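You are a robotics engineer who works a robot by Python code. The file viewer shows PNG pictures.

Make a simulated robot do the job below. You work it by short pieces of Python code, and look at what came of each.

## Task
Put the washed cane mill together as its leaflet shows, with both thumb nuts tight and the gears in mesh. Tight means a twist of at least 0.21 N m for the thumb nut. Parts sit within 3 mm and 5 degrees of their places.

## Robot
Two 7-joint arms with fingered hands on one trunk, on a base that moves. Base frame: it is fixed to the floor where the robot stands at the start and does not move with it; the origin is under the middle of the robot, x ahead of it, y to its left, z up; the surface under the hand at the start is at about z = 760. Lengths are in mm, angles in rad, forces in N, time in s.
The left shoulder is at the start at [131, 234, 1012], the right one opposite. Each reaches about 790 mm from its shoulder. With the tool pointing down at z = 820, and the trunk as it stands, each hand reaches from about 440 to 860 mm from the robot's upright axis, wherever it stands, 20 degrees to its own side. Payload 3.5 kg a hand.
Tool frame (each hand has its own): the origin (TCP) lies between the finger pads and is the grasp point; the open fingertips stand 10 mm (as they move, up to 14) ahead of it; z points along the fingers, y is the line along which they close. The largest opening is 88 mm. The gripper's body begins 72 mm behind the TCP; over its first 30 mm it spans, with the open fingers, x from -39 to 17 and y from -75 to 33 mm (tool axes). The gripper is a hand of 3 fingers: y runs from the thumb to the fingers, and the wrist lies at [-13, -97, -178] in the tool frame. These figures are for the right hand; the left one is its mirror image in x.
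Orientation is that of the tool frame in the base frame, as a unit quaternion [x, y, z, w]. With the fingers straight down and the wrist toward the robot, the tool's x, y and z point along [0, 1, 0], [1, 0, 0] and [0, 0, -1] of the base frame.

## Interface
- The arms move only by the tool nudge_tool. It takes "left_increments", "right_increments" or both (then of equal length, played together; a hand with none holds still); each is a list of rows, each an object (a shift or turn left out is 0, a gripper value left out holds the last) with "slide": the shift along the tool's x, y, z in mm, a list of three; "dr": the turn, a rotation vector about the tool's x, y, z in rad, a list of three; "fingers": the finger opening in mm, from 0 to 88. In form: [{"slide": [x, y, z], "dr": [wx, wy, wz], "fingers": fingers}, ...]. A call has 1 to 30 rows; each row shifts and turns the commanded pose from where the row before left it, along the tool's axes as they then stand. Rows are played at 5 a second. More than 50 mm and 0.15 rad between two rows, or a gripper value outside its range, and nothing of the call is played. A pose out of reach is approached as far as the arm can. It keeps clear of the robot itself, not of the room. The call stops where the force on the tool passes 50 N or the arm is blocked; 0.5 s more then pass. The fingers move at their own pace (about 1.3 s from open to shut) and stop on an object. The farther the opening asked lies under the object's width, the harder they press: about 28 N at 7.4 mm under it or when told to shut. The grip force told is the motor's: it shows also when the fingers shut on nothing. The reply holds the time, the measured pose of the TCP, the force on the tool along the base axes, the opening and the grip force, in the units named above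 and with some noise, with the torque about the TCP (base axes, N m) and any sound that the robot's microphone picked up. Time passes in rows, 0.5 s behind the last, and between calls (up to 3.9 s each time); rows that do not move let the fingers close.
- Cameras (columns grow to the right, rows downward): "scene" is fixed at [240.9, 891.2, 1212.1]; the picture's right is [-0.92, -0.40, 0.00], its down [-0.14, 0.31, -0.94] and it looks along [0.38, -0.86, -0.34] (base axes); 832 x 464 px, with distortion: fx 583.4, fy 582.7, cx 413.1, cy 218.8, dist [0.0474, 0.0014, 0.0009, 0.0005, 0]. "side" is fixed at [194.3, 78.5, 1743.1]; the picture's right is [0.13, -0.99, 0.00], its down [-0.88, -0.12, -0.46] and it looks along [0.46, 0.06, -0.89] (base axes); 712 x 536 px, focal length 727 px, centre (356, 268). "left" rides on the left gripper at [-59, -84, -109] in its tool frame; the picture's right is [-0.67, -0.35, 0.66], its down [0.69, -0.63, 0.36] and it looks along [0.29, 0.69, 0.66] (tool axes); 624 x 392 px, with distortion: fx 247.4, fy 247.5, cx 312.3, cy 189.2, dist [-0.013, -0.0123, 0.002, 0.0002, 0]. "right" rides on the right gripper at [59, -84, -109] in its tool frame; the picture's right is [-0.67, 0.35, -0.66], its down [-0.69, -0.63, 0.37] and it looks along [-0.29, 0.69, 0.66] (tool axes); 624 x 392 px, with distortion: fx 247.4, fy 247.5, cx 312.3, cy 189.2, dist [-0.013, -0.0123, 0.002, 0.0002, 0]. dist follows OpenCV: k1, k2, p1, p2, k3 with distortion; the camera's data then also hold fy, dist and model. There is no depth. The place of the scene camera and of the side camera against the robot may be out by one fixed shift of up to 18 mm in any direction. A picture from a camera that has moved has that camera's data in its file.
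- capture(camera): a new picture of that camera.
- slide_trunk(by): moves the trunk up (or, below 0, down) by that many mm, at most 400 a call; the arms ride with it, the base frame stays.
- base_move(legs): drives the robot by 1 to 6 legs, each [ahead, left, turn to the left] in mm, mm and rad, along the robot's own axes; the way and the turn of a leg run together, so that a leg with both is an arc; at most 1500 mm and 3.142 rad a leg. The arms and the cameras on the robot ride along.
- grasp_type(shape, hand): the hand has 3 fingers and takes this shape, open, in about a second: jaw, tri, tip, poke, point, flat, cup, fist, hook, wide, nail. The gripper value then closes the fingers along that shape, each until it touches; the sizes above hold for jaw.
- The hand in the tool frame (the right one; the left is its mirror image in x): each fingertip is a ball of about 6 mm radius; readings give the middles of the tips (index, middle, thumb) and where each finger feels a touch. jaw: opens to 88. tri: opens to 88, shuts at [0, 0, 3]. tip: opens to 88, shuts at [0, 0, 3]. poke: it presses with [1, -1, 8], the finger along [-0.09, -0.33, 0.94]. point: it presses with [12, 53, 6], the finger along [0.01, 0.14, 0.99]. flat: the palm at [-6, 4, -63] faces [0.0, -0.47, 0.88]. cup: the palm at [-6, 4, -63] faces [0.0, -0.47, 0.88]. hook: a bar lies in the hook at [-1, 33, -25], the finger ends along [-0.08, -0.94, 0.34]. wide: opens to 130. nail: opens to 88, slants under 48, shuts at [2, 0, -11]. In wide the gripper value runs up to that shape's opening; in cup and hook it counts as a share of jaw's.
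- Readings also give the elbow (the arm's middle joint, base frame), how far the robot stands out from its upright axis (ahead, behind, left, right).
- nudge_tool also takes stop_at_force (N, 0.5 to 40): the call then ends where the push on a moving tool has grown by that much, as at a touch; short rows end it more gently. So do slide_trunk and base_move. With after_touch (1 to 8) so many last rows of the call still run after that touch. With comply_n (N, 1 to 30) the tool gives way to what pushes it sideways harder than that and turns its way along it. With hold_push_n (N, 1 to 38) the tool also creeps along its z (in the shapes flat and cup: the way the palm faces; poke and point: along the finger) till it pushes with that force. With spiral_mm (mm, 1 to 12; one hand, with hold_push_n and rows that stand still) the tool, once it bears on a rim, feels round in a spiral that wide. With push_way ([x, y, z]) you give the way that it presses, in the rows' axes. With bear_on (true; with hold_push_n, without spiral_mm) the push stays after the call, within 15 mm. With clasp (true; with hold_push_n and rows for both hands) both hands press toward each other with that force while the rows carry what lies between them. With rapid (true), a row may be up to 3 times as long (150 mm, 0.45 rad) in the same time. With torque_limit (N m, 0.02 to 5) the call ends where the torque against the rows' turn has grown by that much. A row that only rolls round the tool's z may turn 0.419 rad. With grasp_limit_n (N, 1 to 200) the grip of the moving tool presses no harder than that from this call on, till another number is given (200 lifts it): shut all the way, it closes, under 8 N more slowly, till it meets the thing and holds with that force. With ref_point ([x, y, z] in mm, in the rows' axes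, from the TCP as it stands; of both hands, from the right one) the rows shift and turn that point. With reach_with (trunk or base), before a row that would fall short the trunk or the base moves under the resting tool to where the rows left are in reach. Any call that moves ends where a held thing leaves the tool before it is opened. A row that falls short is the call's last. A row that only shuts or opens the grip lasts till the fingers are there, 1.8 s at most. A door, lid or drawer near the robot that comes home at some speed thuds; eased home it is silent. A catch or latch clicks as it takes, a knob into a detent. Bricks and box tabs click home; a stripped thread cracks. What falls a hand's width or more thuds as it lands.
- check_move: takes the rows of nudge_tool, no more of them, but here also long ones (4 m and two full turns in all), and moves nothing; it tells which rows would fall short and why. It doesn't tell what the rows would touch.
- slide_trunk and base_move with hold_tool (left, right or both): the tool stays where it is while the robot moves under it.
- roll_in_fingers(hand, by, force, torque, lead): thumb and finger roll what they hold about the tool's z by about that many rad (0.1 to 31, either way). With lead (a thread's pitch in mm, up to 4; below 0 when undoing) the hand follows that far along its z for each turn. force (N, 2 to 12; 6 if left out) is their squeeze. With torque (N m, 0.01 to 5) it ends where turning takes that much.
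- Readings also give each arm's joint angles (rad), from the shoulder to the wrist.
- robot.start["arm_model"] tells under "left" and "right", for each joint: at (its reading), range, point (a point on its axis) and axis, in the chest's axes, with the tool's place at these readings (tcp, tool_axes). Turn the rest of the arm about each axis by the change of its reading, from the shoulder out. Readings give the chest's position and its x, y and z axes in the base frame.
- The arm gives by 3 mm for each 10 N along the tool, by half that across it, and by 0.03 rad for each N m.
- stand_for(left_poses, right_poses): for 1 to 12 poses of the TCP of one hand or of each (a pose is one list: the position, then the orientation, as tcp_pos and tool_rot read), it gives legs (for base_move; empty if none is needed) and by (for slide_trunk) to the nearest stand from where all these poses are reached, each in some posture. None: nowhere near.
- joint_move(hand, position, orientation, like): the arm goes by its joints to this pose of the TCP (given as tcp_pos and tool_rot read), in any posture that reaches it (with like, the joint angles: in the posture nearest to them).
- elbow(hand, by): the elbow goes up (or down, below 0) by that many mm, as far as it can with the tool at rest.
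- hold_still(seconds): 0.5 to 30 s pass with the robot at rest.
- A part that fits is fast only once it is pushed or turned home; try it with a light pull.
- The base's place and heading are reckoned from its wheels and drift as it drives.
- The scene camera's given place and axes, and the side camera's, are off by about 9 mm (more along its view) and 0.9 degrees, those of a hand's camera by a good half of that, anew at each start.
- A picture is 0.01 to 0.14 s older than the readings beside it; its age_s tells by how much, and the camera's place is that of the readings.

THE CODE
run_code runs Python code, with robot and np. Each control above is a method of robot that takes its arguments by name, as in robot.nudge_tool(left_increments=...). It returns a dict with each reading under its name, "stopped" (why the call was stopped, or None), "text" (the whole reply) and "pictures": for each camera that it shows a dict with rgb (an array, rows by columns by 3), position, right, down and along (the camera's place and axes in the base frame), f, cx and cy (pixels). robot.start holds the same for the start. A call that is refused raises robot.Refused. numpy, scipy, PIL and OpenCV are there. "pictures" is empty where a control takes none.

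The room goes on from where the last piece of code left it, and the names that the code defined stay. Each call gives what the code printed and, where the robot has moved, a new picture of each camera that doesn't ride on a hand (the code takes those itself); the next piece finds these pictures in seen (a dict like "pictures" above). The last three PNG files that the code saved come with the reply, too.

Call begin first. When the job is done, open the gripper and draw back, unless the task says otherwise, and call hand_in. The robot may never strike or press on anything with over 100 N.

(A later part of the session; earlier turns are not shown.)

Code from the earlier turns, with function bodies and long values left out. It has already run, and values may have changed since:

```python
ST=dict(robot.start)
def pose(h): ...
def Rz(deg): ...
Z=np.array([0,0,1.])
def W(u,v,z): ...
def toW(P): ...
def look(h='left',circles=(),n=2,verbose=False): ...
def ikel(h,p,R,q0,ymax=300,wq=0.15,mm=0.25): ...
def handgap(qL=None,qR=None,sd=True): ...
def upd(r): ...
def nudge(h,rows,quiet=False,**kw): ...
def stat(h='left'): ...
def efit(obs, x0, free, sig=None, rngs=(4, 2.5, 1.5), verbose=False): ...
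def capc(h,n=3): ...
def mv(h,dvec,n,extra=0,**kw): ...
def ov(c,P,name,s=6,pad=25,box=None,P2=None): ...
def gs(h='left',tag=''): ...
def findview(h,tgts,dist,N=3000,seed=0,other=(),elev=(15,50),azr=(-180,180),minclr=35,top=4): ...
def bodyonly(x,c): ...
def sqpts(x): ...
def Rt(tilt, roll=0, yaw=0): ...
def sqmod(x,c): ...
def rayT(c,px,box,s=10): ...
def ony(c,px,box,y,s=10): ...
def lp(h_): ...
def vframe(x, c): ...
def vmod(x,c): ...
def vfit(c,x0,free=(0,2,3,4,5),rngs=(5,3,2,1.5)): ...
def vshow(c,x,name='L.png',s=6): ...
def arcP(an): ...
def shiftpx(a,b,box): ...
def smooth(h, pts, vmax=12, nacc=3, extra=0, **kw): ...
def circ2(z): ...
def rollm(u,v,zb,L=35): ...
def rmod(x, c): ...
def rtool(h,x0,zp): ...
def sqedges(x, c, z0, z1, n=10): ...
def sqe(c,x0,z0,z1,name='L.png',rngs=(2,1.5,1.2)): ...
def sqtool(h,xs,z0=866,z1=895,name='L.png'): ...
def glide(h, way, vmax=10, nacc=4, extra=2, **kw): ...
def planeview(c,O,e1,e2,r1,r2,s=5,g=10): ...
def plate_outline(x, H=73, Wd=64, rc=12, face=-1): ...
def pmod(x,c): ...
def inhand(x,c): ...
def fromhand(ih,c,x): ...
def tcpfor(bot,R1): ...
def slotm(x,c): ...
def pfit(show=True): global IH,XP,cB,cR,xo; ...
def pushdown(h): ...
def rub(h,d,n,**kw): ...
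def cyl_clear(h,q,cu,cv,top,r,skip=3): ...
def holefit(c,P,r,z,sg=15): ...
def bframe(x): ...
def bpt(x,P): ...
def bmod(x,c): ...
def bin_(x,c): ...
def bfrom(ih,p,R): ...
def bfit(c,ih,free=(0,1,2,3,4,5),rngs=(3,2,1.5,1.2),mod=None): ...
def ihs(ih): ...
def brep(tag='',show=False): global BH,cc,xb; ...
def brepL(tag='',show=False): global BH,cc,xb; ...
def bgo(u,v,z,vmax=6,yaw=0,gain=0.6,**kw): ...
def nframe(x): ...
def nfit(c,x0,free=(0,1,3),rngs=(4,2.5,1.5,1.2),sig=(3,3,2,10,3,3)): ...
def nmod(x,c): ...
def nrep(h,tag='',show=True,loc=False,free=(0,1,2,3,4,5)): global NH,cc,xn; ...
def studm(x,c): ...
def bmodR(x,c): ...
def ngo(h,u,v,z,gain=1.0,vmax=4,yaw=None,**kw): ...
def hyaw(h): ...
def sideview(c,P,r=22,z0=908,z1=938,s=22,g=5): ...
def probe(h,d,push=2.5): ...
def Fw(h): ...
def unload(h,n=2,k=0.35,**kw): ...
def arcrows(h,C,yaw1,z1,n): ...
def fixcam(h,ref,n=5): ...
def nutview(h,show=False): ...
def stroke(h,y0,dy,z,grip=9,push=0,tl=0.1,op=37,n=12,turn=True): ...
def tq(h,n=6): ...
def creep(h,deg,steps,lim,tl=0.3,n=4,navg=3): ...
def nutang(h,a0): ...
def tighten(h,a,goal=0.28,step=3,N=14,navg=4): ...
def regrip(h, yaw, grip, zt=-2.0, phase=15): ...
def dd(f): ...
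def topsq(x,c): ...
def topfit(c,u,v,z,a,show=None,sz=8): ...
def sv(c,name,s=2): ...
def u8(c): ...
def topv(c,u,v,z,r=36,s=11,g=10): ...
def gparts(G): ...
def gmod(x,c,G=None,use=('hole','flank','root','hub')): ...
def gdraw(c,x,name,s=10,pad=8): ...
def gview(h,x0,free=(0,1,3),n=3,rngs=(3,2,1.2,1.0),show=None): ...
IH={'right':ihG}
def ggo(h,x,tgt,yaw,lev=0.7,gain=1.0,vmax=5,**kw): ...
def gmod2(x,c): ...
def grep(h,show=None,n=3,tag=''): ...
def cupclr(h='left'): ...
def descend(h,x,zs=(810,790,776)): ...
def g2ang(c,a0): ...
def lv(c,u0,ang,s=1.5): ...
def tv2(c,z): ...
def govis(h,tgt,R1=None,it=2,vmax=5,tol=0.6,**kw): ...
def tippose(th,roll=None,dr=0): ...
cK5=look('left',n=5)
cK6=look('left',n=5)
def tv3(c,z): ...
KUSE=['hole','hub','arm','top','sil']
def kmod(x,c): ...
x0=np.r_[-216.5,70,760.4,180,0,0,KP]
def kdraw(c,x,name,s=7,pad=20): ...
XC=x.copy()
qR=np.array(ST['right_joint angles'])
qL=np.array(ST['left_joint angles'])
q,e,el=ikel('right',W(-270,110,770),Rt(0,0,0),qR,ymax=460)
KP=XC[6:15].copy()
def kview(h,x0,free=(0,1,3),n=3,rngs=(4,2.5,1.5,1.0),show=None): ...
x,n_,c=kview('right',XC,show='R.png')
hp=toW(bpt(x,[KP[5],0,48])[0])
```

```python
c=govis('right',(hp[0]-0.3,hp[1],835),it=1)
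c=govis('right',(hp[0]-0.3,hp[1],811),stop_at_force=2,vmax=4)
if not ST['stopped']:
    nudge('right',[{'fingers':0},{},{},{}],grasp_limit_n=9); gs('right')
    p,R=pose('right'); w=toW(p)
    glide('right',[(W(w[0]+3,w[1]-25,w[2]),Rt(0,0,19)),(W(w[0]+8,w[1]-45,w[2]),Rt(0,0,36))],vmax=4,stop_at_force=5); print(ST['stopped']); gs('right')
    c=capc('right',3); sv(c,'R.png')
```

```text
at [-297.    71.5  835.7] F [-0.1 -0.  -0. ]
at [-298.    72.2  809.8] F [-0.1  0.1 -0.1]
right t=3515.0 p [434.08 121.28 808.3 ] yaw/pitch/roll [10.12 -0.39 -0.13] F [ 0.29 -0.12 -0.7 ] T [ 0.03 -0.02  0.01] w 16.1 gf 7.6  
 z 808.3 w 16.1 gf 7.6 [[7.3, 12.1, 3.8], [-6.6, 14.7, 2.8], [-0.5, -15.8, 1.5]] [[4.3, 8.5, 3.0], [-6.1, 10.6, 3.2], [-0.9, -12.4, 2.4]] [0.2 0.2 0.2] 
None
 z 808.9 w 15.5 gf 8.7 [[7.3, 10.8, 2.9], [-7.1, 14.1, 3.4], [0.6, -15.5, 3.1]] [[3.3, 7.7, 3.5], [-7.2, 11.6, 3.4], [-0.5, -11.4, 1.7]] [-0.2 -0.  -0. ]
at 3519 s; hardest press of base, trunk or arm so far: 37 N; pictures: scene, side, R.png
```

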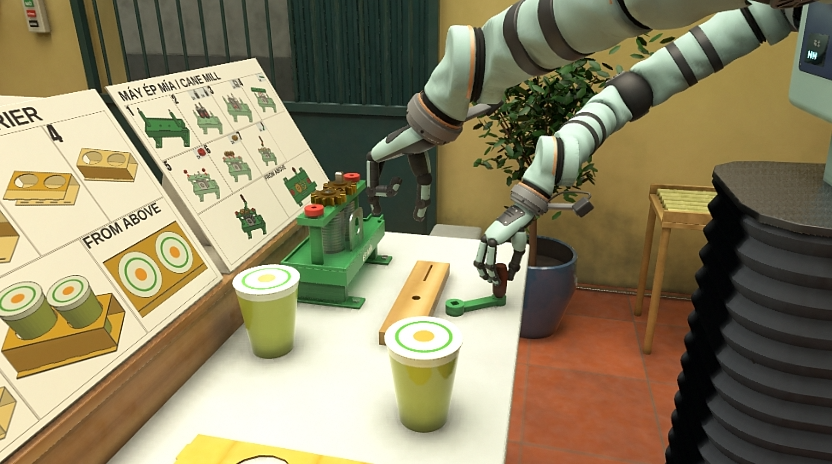

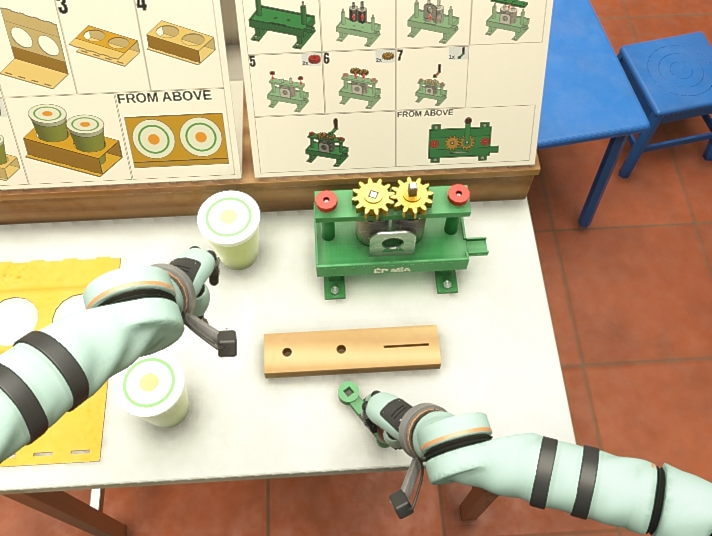

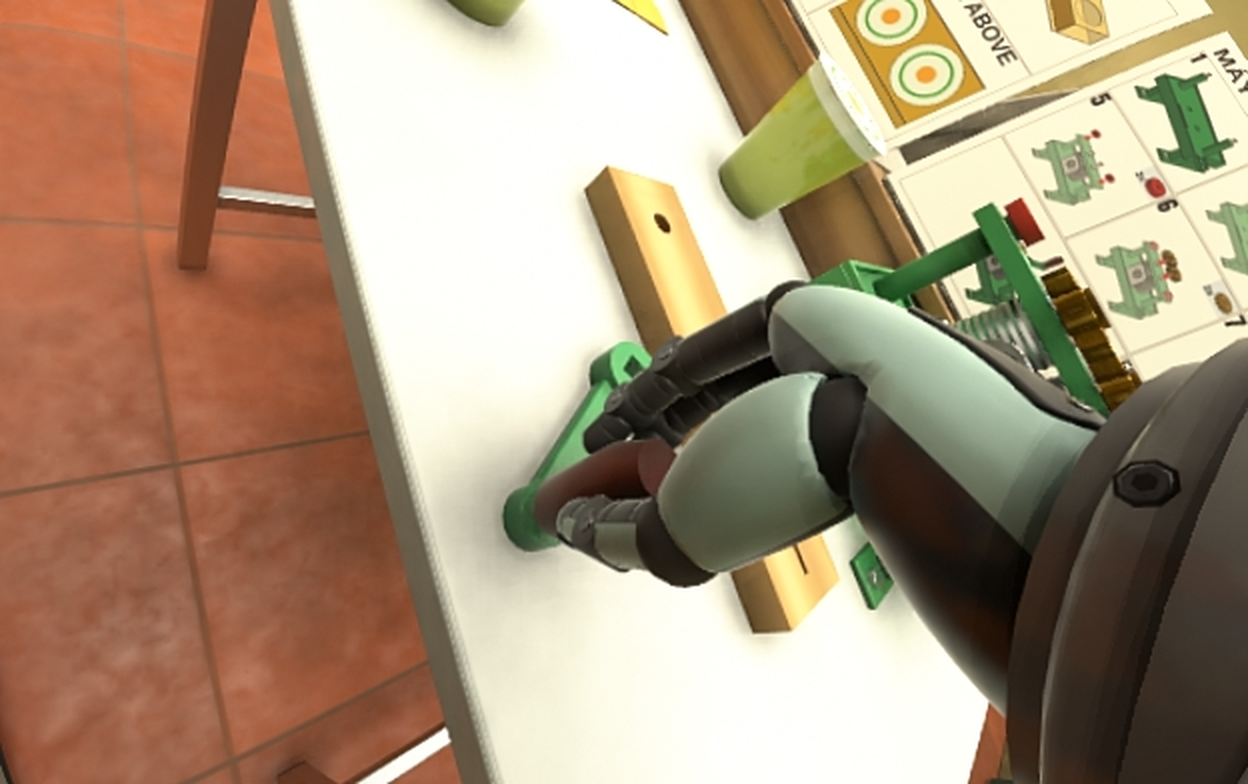

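```python
glide('right',[(W(w[0]+16,w[1]-70,w[2]),Rt(0,0,57)),(W(w[0]+22,w[1]-95,w[2]),Rt(0,0,76))],vmax=4,stop_at_force=5); print(ST['stopped']); gs('right')
nudge('right',[{'fingers':40},{},{}]); print(ST['stopped'])
p,R=pose('right'); glide('right',[(p+Z*45,R)],vmax=6,stop_at_force=2.5); print(ST['stopped'])
glide('right',[(W(-265,-10,860),Rt(0,0,-10))],vmax=10); print(ST['stopped']); stat('right')
best=None
for a in (68,72,76):
    hb=np.array([w[0]+22+80.5*np.cos(np.radians(a)),w[1]-94+80.5*np.sin(np.radians(a))])
    x,n_,c=kview('right',[hb[0],hb[1],760.4,180+a,0,0],rngs=(6,4,2.5,1.5,1.0))
    print(x.round(1),n_)
    if best is None or n_>best[1]: best=(x,n_,c)
x,n_,c=best; kdraw(c,x,'R.png'); cK7=c
```

```text
None
 z 809.0 w 15.5 gf 8.8 [[7.3, 10.8, 2.9], [-8.4, 15.0, 2.8], [-1.1, -14.8, 1.6]] [[3.9, 7.6, 3.4], [-6.6, 11.0, 2.6], [-1.1, -11.4, 1.7]] [-0.2  0.   0.3] 
right t=3524.8 p [473.49  31.22 809.3 ] yaw/pitch/roll [86.24  0.    0.23] F [0.02 0.3  0.6 ] T [ 0.05 -0.   -0.02] w 38.6 gf 0.1  
None
None
None
right B [507.4  16.  861.9] q [ 1.03  0.28 -1.19  1.44  0.88 -1.76  2.05] elb [ 305. -249. 1069.] clr (np.float64(58.65572646394341), 'crankT') w 38.6 
[-243.6   51.6  760.4  249.3    0.     0. ] 53
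[-252.4   54.2  760.4  255.9    0.     0. ] 99
[-252.4   54.2  760.4  255.9    0.     0. ] 102
at 3534 s; hardest press of base, trunk or arm so far: 37 N; pictures: scene, side, R.png
```

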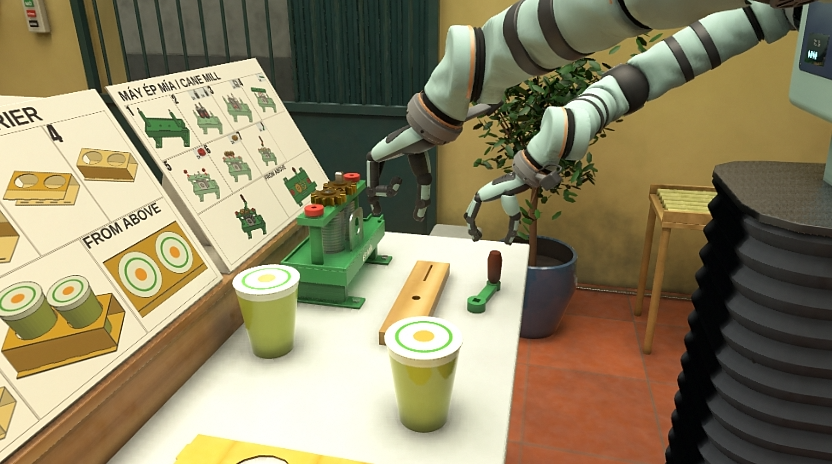

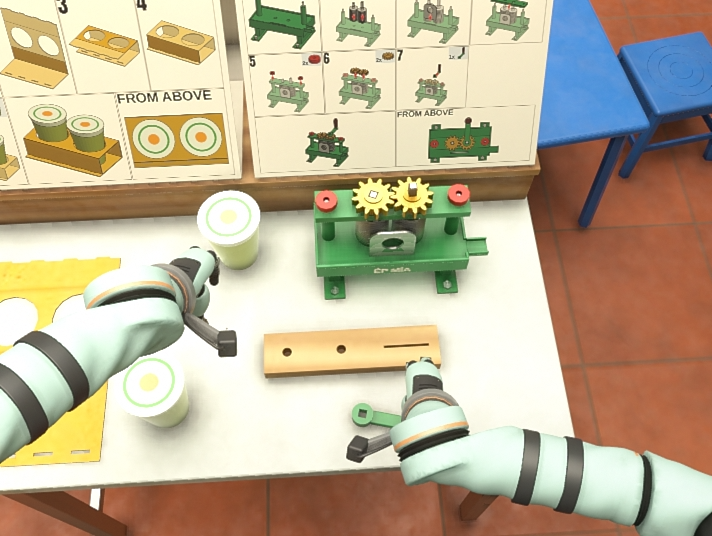

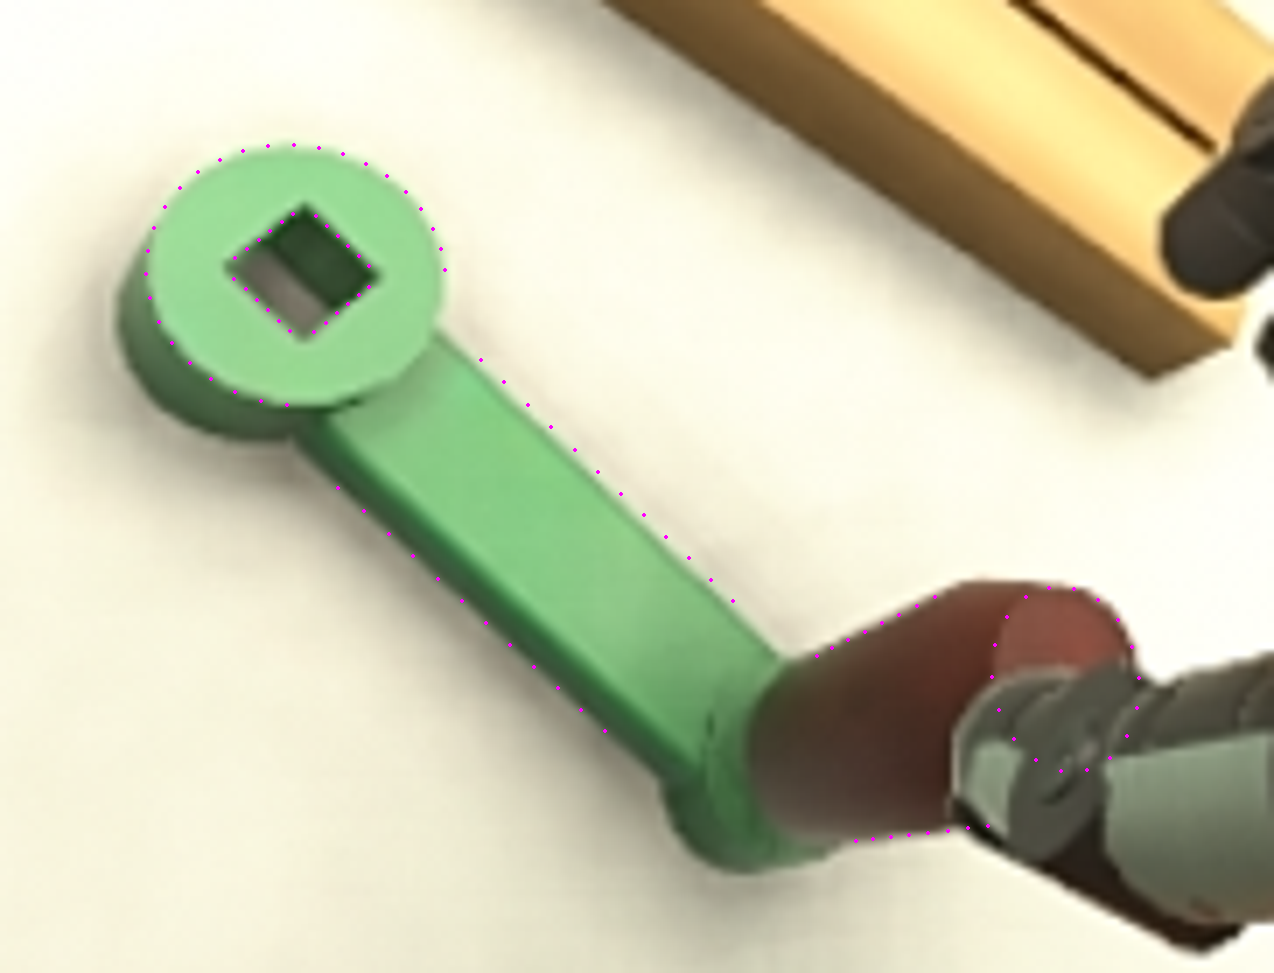

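```python
xx,E=efit([(cK7,kmod)],np.r_[x,KP],[9,10],rngs=(2,1.5,1.0),verbose=True); print(xx[6:].round(2))
KP[3]=8.3; KP[4]=9.3
XC=x.copy(); g=toW(bpt(XC,[40,0,0])[0]); print(g)
nudge('right',[{'fingers':32}],quiet=True)
c=govis('right',(g[0],g[1],840),R1=Rt(0,0,XC[3]-270),it=1)
x,n_,c=kview('right',XC); g=toW(bpt(x,[40,0,0])[0]); print(x.round(1),n_)
c=govis('right',(g[0],g[1],800),it=1,stop_at_force=1.5)
x,n_,c=kview('right',x); g=toW(bpt(x,[40,0,0])[0]); print(x.round(1),n_)
if not ST['stopped']:
    c=govis('right',(g[0],g[1],776),it=1,stop_at_force=1.5,vmax=4)
x,n_,c=kview('right',x,show='R.png'); print(x.round(1),n_,ihs(bin_(x,c))); stat('right')
```

```text
n 102 med 0.2
[11.3  15.12 14.11  8.93  8.5  80.56 65.97  8.99 12.42]
[-262.17   15.42  760.4 ]
at [-261.5   16.9  838.5] F [ 0.2 -0.2 -0.2]
[-252.8   55.3  760.4  255.8    0.     0. ] 88
at [-261.2   16.9  799.2] F [0.6 0.1 0.4]
[-251.8   55.7  760.4  256.2    0.     0. ] 93
at [-261.    17.2  776.4] F [ 0.1 -0.3 -0. ]
[-251.5   54.6  760.4  256.     0.     0. ] 96 [ 38.7   0.3  15.8 -90.    0.3   0.1]
right B [512.2  44.7 776.2] q [ 1.02  0.05 -1.3   1.    0.72 -1.49  2.05] elb [ 285. -186. 1054.] clr (np.float64(-15.0), 'crankT') w 33.0
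at 3544 s; hardest press of base, trunk or arm so far: 37 N; pictures: scene, side, R.png
```

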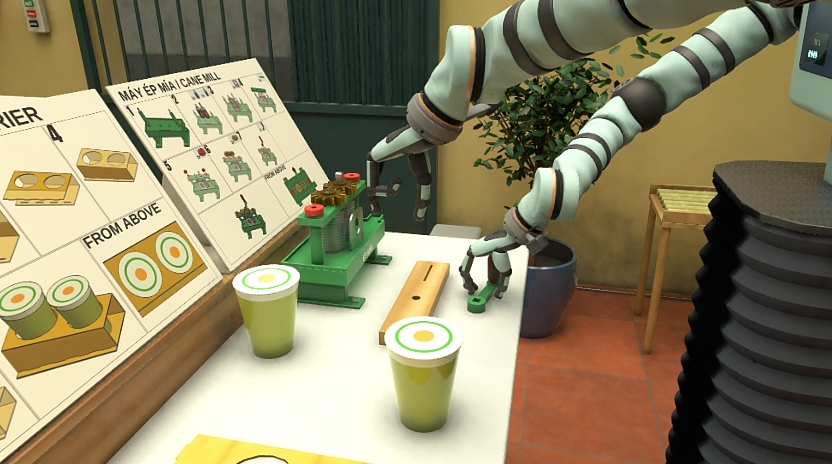

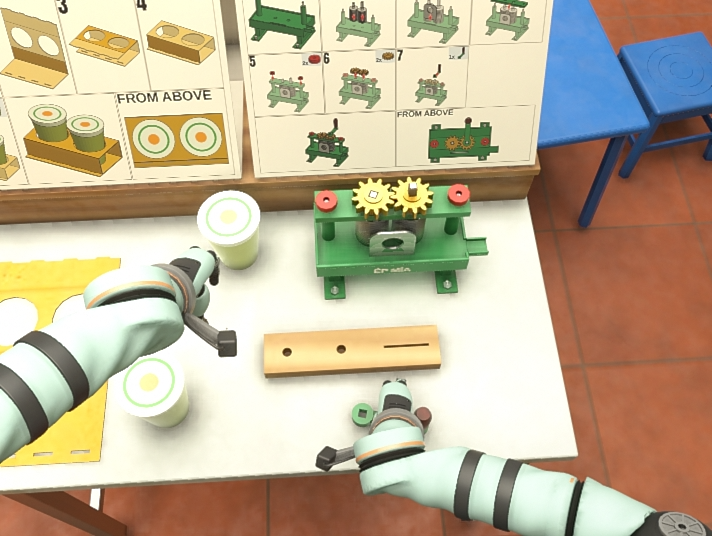

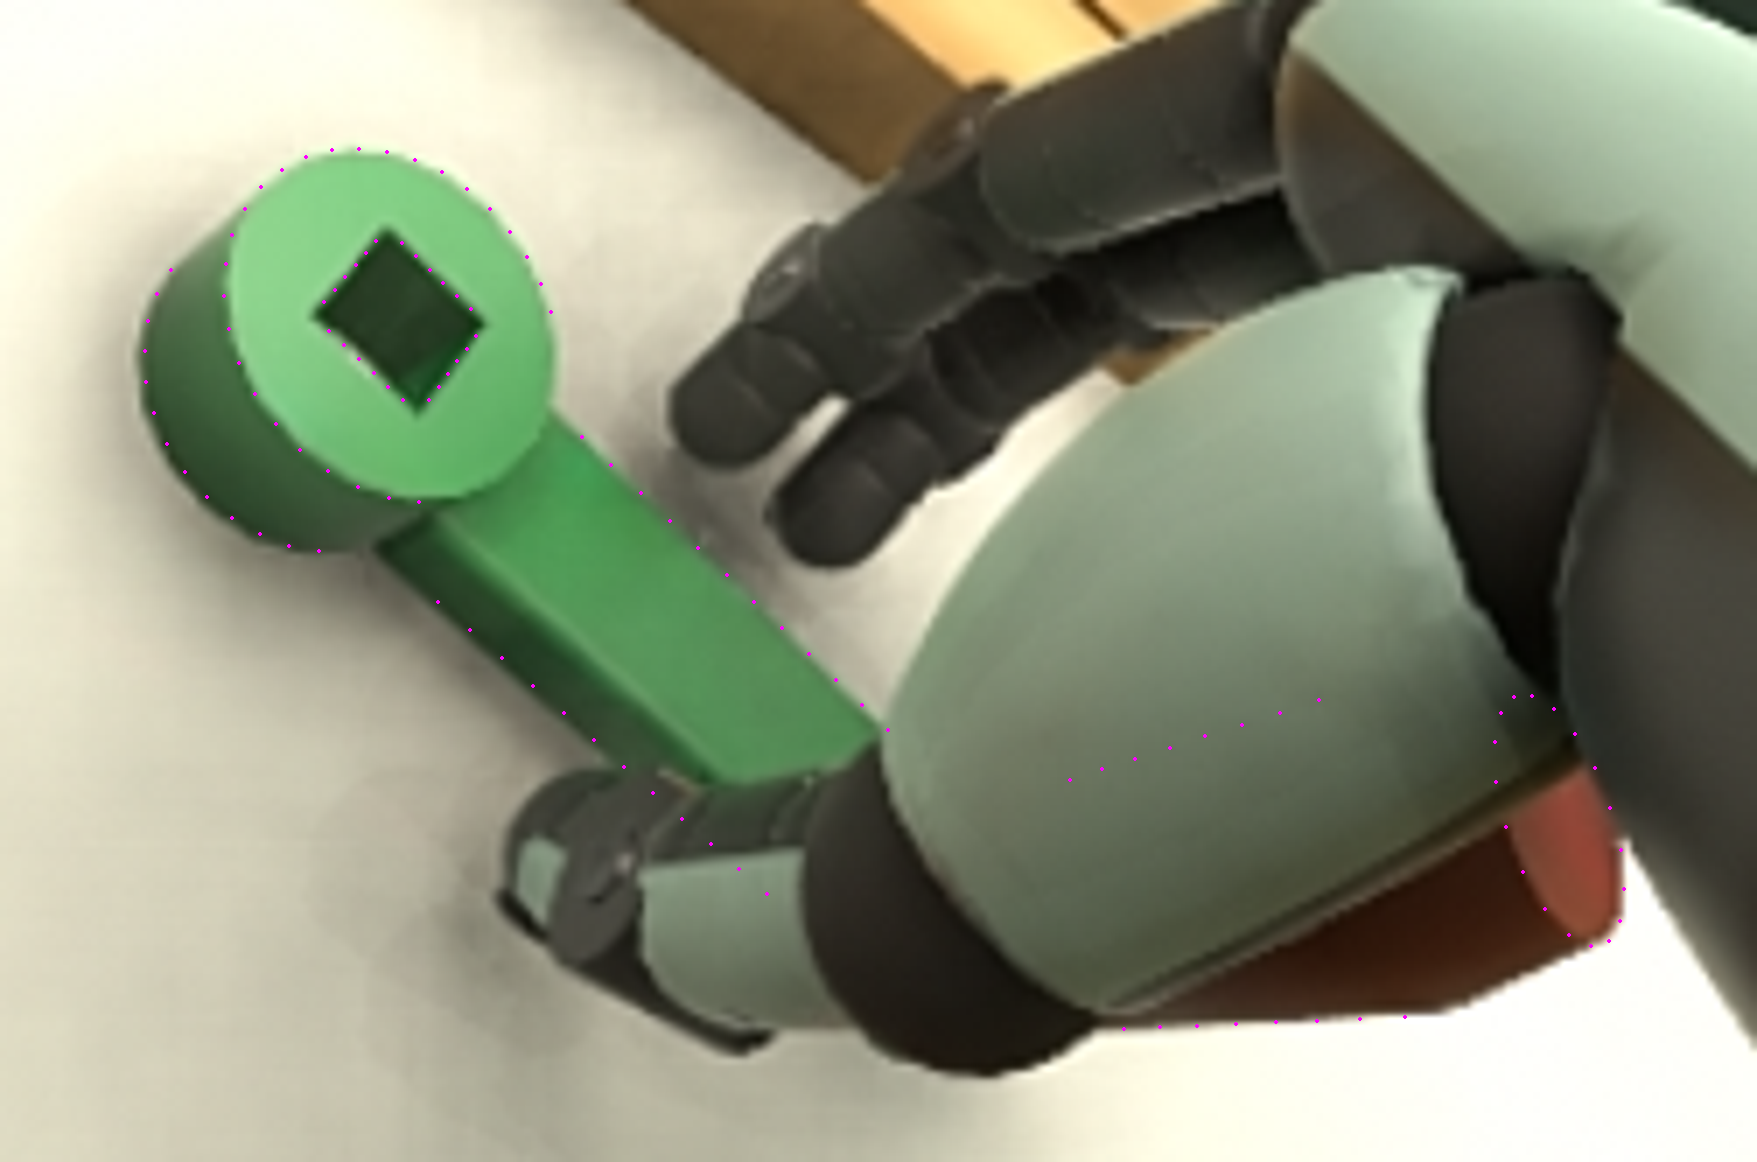

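```python
nudge('right',[{'slide':[-1.5,0,0]},{}],quiet=True)
mv('right',-Z*10,7,extra=1,stop_at_force=1.5); print(bool(ST['stopped']),toW(pose('right')[0]))
nudge('right',[{}]*4,hold_push_n=1.5,quiet=True); gs('right')
nudge('right',[{'fingers':0},{},{},{}],grasp_limit_n=14,hold_push_n=1.5); gs('right')
x,n_,c=kview('right',x); IHK0=bin_(x,c); print(x.round(1),n_,ihs(IHK0),toW(c['tv'][0]))
mv('right',Z*8,4,extra=4); gs('right')
def krep(h='right',show=None,n=3,tag='',free=(0,1,2,3,4,5)):
    c=look(h,n=n)
    x,IH[h],n_=bfit(c,IH[h],free=free,mod=kmod)
    print(tag,'hub',x[:3].round(1),'ang',x[3:6].round(1),'ih',ihs(IH[h]),n_,'F',Fw(h).round(1))
    if show: kdraw(c,x,show,s=5)
    return x,c
IH['right']=IHK0
x,c=krep(show='R.png'); print(tq('right',4))
```

```text
True [-263.14   15.11  770.2 ]
 z 770.3 w 33.0 gf 0.0 [[6.4, 21.5, 3.1], [-8.3, 22.3, 2.9], [-0.7, -21.9, 2.0]] [[10.5, 23.1, 10.0], None, None] [-0.  -0.3  1.6] 
right t=3548.2 p [476.63  70.81 770.5 ] yaw/pitch/roll [-3.61 -0.   -0.32] F [0.61 0.17 0.7 ] T [-0.01 -0.02 -0.04] w 17.0 gf 14.2  
 z 770.5 w 17.0 gf 14.2 [[7.6, 12.6, 2.5], [-5.9, 14.1, 3.0], [0.1, -14.1, 1.9]] [[6.4, 11.0, 4.6], None, [1.0, -11.9, 2.9]] [0.9 0.  2.4] 
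[-255.1   55.6  760.4  257.1    0.     0. ] 83 [ 41.4  -1.8  10.4 -88.9   0.3  -0. ] [-263.33   15.06  771.06]
 z 777.2 w 13.5 gf 13.9 [[8.6, 10.7, 2.7], [-7.8, 12.1, 2.5], [0.1, -14.0, 1.3]] [[8.2, 6.4, 2.2], [-8.3, 8.5, 3.3], [-0.1, -10.3, 2.1]] [ 0.2  0.2 -1.9] 
 hub [-259.5   57.6  777.2] ang [-101.2    7.    -4.4] ih [ 41.8  -6.9   2.3 -87.1   7.3  -4.4] 86 F [ 0.2  0.1 -1.9]
(array([ 0.02, -0.  , -0.01]), array([0.02, 0.03, 0.01]))
at 3552 s; hardest press of base, trunk or arm so far: 37 N; pictures: scene, side, R.png
```

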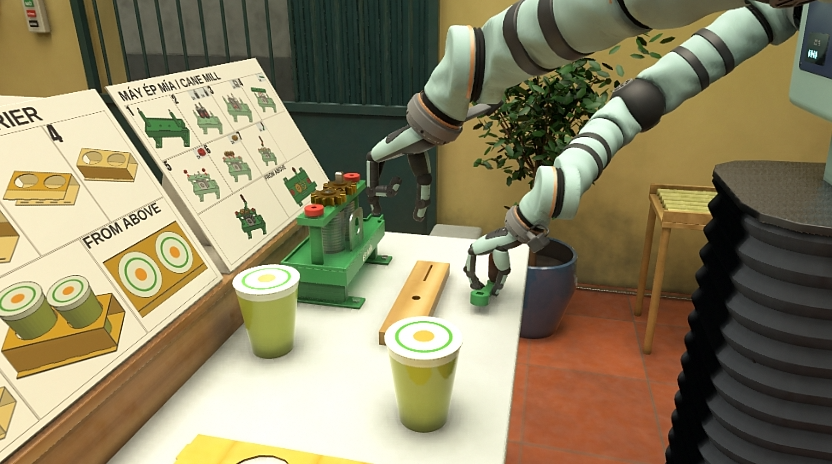

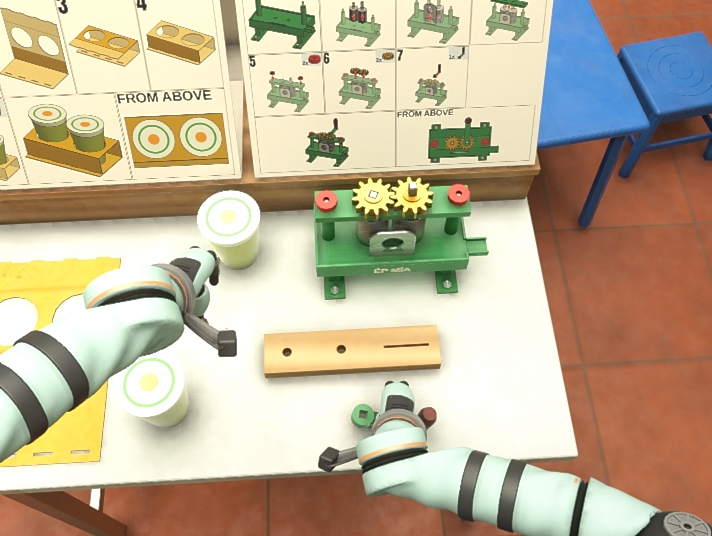

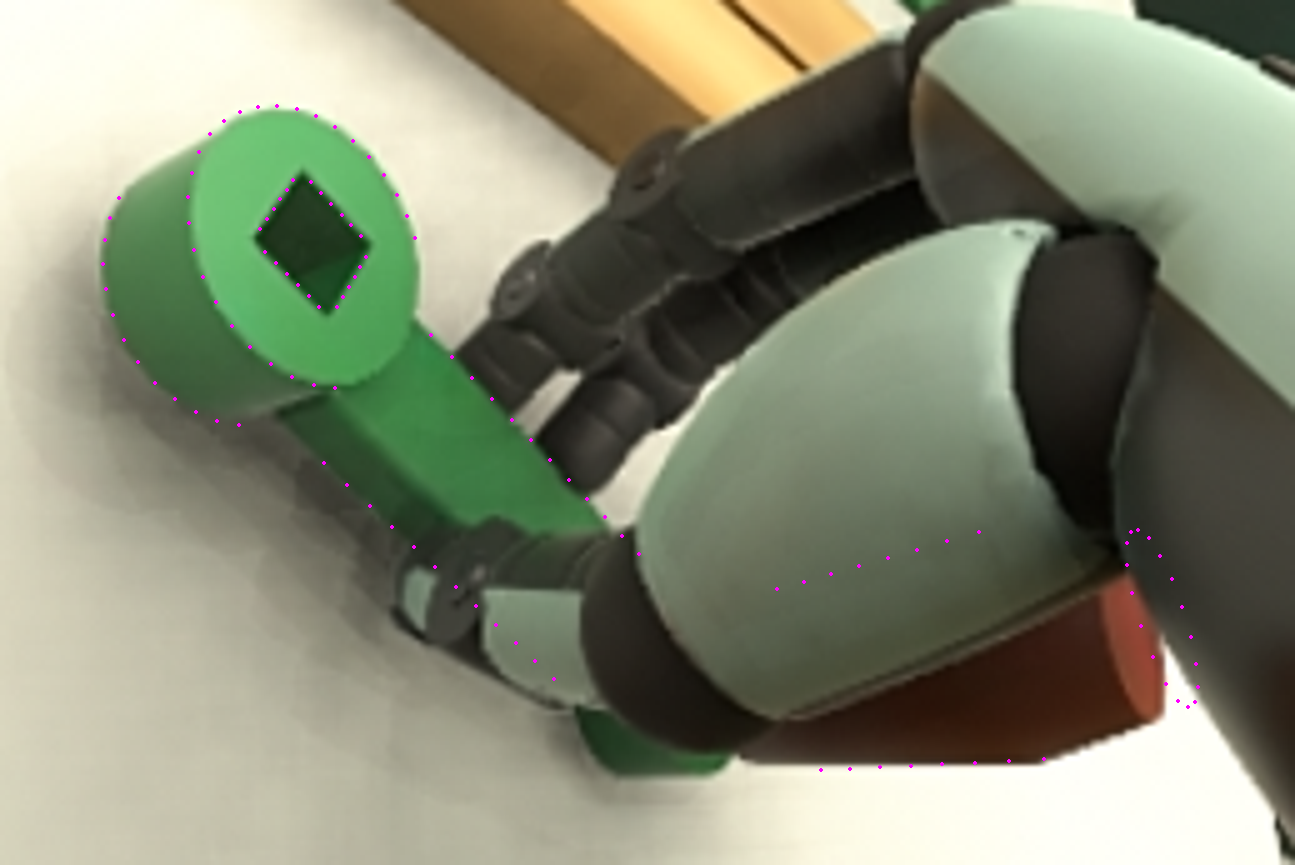

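```python
def kfit_multi(c,ih,free=(0,1,2,3,4,5)):
    best=None
    x0=bfrom(ih,*c['tv'])
    for dp in (0,3,-3,6):
        for dz in (0,):
            xs=x0.copy(); xs[4]+=dp; xs[2]+=41*np.sin(np.radians(dp))
            x,E=efit([(c,kmod)],xs,list(free),sig=[3,3,3,3,5,3],rngs=(5,3,2,1.2))
            sc=len(E[0])
            if best is None or sc>best[0]: best=(sc,x)
    return best[1],best[0]
KUSE[:]=['hole','hub','arm']
IH['right']=IHK0
c=look('right',n=4); x,n_=kfit_multi(c,IHK0); print(x.round(1),n_,ihs(bin_(x,c))); IH['right']=bin_(x,c)
KUSE[:]=['hole','hub','arm','top','sil']; kdraw(c,x,'L.png',s=5); KUSE[:]=['hole','hub','arm']
mv('right',Z*5,3,extra=6); gs('right')
c=look('right',n=4); x,n_=kfit_multi(c,IH['right']); print(x.round(1),n_,ihs(bin_(x,c))); IH['right']=bin_(x,c)
KUSE[:]=['hole','hub','arm','top','sil']; kdraw(c,x,'R.png',s=5); KUSE[:]=['hole','hub','arm']
print(tq('right',6))
```

```text
[-258.6   57.8  776.7 -100.5    8.    -3.7] 77 [ 41.9  -6.3   2.9 -86.5   8.3  -3.6]
 z 783.1 w 13.8 gf 14.1 [[7.5, 11.3, 4.0], [-6.5, 12.7, 3.1], [0.1, -14.0, 1.3]] [[7.8, 7.5, 3.1], [-8.7, 7.5, 3.1], [-0.1, -9.8, 2.1]] [ 0.2 -0.1 -1.8] 
[-259.8   57.9  781.5 -101.1    8.7   -4.9] 78 [ 42.2  -6.2   2.2 -87.    8.8  -4.7]
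(array([0.03, 0.  , 0.01]), array([0.01, 0.02, 0.03]))
at 3557 s; hardest press of base, trunk or arm so far: 37 N; pictures: scene, side, L.png, R.png
```

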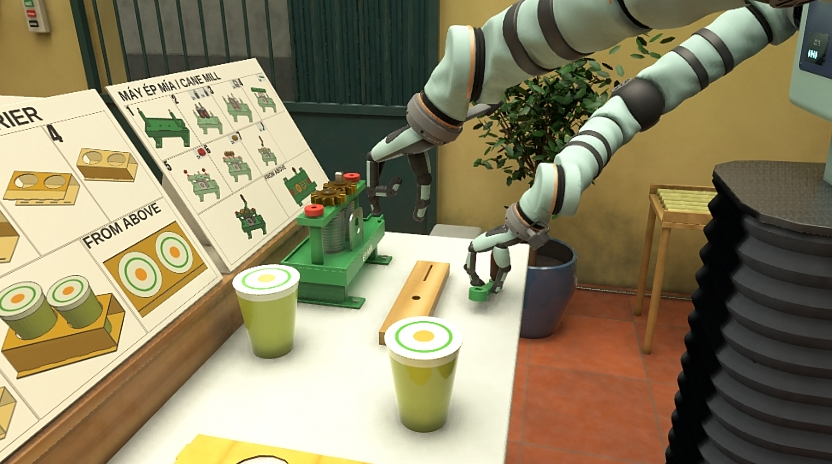

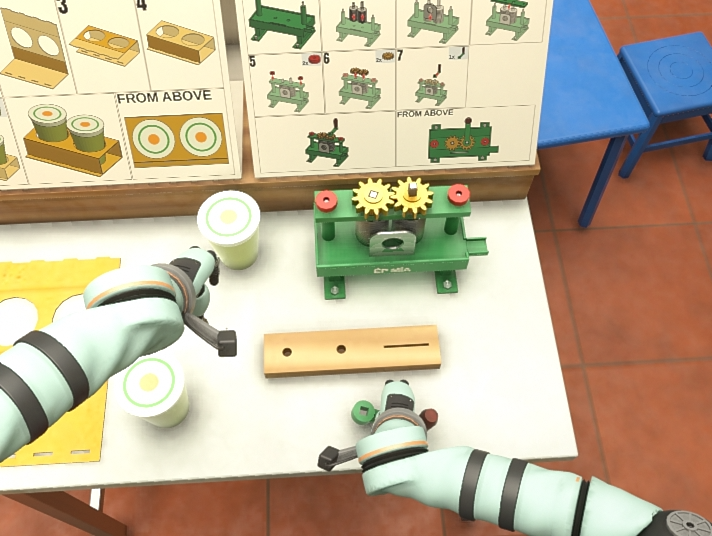

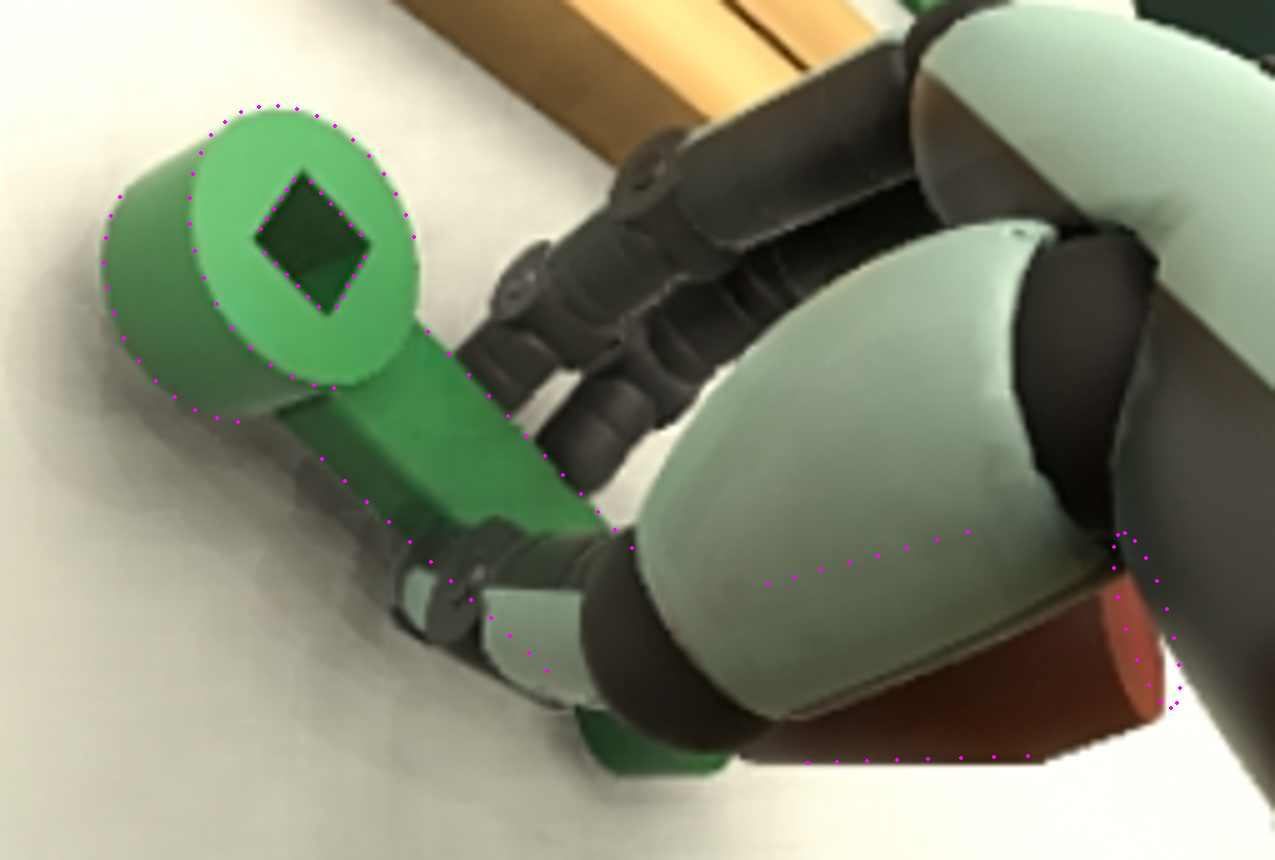

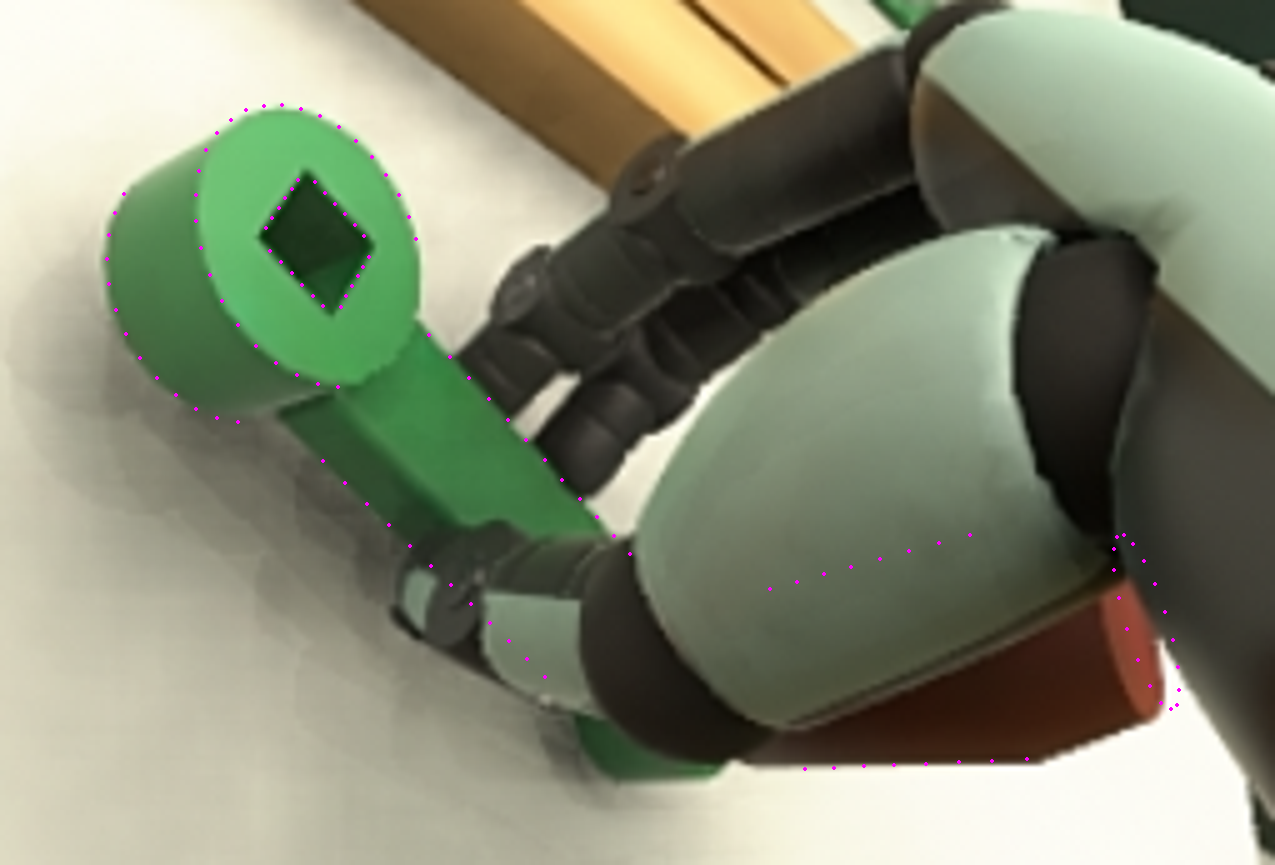

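```python
mv('right',-Z*8,5,extra=1,stop_at_force=2.5); print(bool(ST['stopped'])); gs('right')
nudge('right',[{}]*8,hold_push_n=1.5,quiet=True); gs('right')
nudge('right',[{'fingers':32},{},{}]); print(ST['stopped'])
mv('right',Z*4,2,extra=2)
KUSE[:]=['hole','hub','arm']
x,n_,c=kview('right',[-256,55.6,760.4,257.5,0,0],rngs=(6,4,2.5,1.5,1.0)); print(x.round(1),n_,ihs(bin_(x,c)))
g=toW(bpt(x,[52,0,0])[0])
c=govis('right',(g[0],g[1],775),R1=Rt(0,0,x[3]-270),it=2,stop_at_force=1.2,vmax=2.5)
x,n_,c=kview('right',x); print(x.round(1),n_,ihs(bin_(x,c)))
KUSE[:]=['hole','hub','arm','top','sil']; kdraw(c,x,'R.png',s=5); KUSE[:]=['hole','hub','arm']
```

```text
False
 z 774.7 w 13.6 gf 13.7 [[6.8, 10.6, 3.8], [-7.8, 11.3, 2.0], [1.0, -14.2, 2.3]] [[6.6, 8.4, 2.7], [-6.8, 7.4, 2.1], [1.0, -10.1, 1.6]] [-0.2 -0.3 -1.6] 
 z 773.9 w 13.3 gf 14.0 [[7.6, 11.1, 5.1], [-7.8, 11.3, 2.0], [-0.2, -13.5, 2.8]] [[8.0, 6.6, 3.0], [-8.2, 7.8, 1.7], [0.2, -10.2, 1.9]] [-0.1 -0.1 -0.9] 
right t=3561.9 p [477.51  70.27 773.4 ] yaw/pitch/roll [-3.69 -0.   -0.32] F [-0.51 -0.27  0.5 ] T [-0.01 -0.02  0.01] w 30.1 gf 0.0  
None
[-256.1   55.7  760.4  257.1    0.     0. ] 68 [ 40.8  -2.2  17.8 -88.8   0.4   0.1]
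at [-267.6    6.5  775.6] F [-0.1 -0.2 -0. ]
[-256.2   54.8  760.4  256.5    0.     0. ] 75 [ 49.6   0.1  15.3 -90.3  -0.1  -0. ]
at 3567 s; hardest press of base, trunk or arm so far: 37 N; pictures: scene, side, R.png
```

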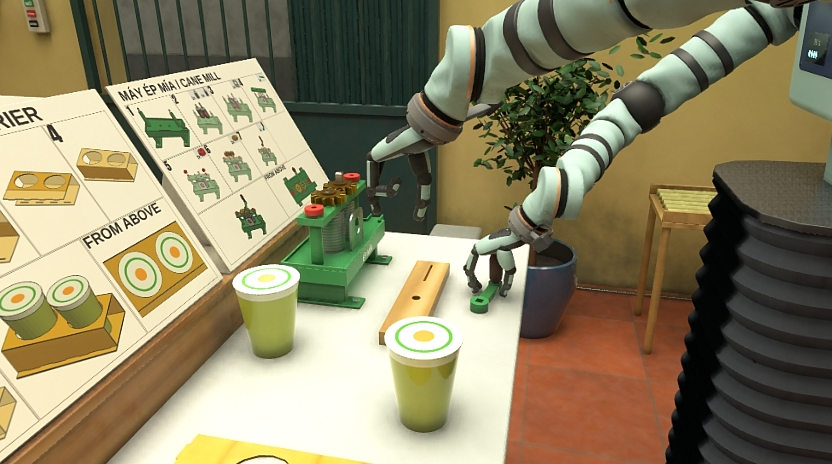

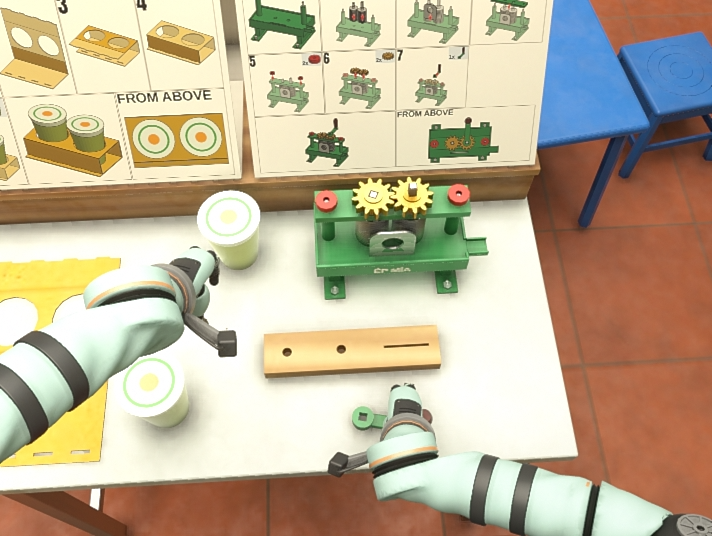

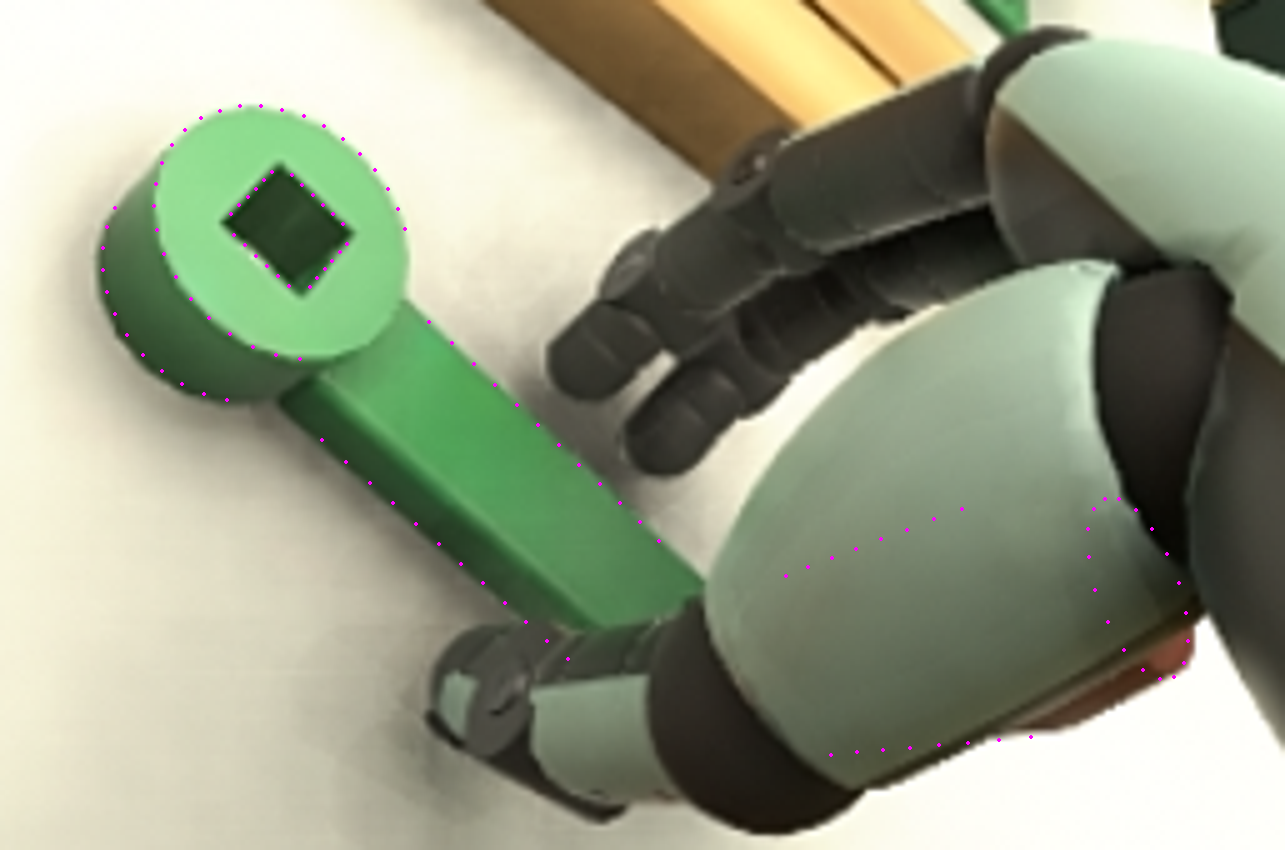

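```python
nudge('right',[{'slide':[-2.5,-0.3,0]},{},{}],quiet=True,stop_at_force=1.5); print(ST['stopped'])
mv('right',-Z*9,7,extra=1,stop_at_force=1.3); print(bool(ST['stopped']),toW(pose('right')[0]),ST['right_touch'])
mv('right',Z*0.3,1,extra=3); gs('right')
nudge('right',[{'fingers':0}]+[{}]*8,grasp_limit_n=16); gs('right')
x,n_,c=kview('right',x); IHK0=bin_(x,c); print(x.round(1),n_,ihs(IHK0),toW(c['tv'][0]))
mv('right',Z*12,6,extra=4); gs('right')
c=look('right',n=4); x,n_=kfit_multi(c,IHK0); print(x.round(1),n_,ihs(bin_(x,c))); IH['right']=bin_(x,c)
kdraw(c,x,'R.png',s=5); print(tq('right',4))
```

```text
None
True [-268.22    2.33  770.6 ] None
 z 770.7 w 31.4 gf 0.1 [[7.2, 22.4, 3.5], [-7.5, 21.4, 3.9], [-0.1, -23.5, 1.4]] None [-0.1 -0.2 -0. ] 
right t=3573.6 p [474.56  57.9  770.8 ] yaw/pitch/roll [-2.8  -0.    0.16] F [-0.27  0.51  0.6 ] T [0.   0.01 0.  ] w 9.8 gf 16.2  
 z 770.8 w 9.8 gf 16.2 [[6.8, 10.8, 4.2], [-6.9, 10.4, 2.6], [-0.2, -15.8, 3.1]] [[7.0, 6.4, 3.3], [-7.2, 7.2, 3.0], [-0.7, -11.1, 3.0]] [0.  0.3 0.3] 
[-259.    55.7  760.4  258.2    0.     0. ] 75 [ 52.7  -4.1  11.4 -88.6  -0.1  -0. ] [-267.05    3.48  771.79]
 z 784.0 w 9.6 gf 15.9 [[6.8, 10.8, 4.2], [-6.9, 10.4, 2.6], [-0.2, -15.8, 3.1]] [[7.3, 7.3, 4.1], [-7.1, 7.8, 3.0], [0.0, -10.7, 2.9]] [-0.1  0.1 -1.8] 
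[-263.3   55.   772.5 -101.1   -1.4   -3.4] 80 [ 52.3  -6.8  10.1 -88.   -1.6  -3.3]
(array([ 0.02, -0.01, -0.01]), array([0.02, 0.03, 0.01]))
at 3578 s; hardest press of base, trunk or arm so far: 37 N; pictures: scene, side, R.png
```

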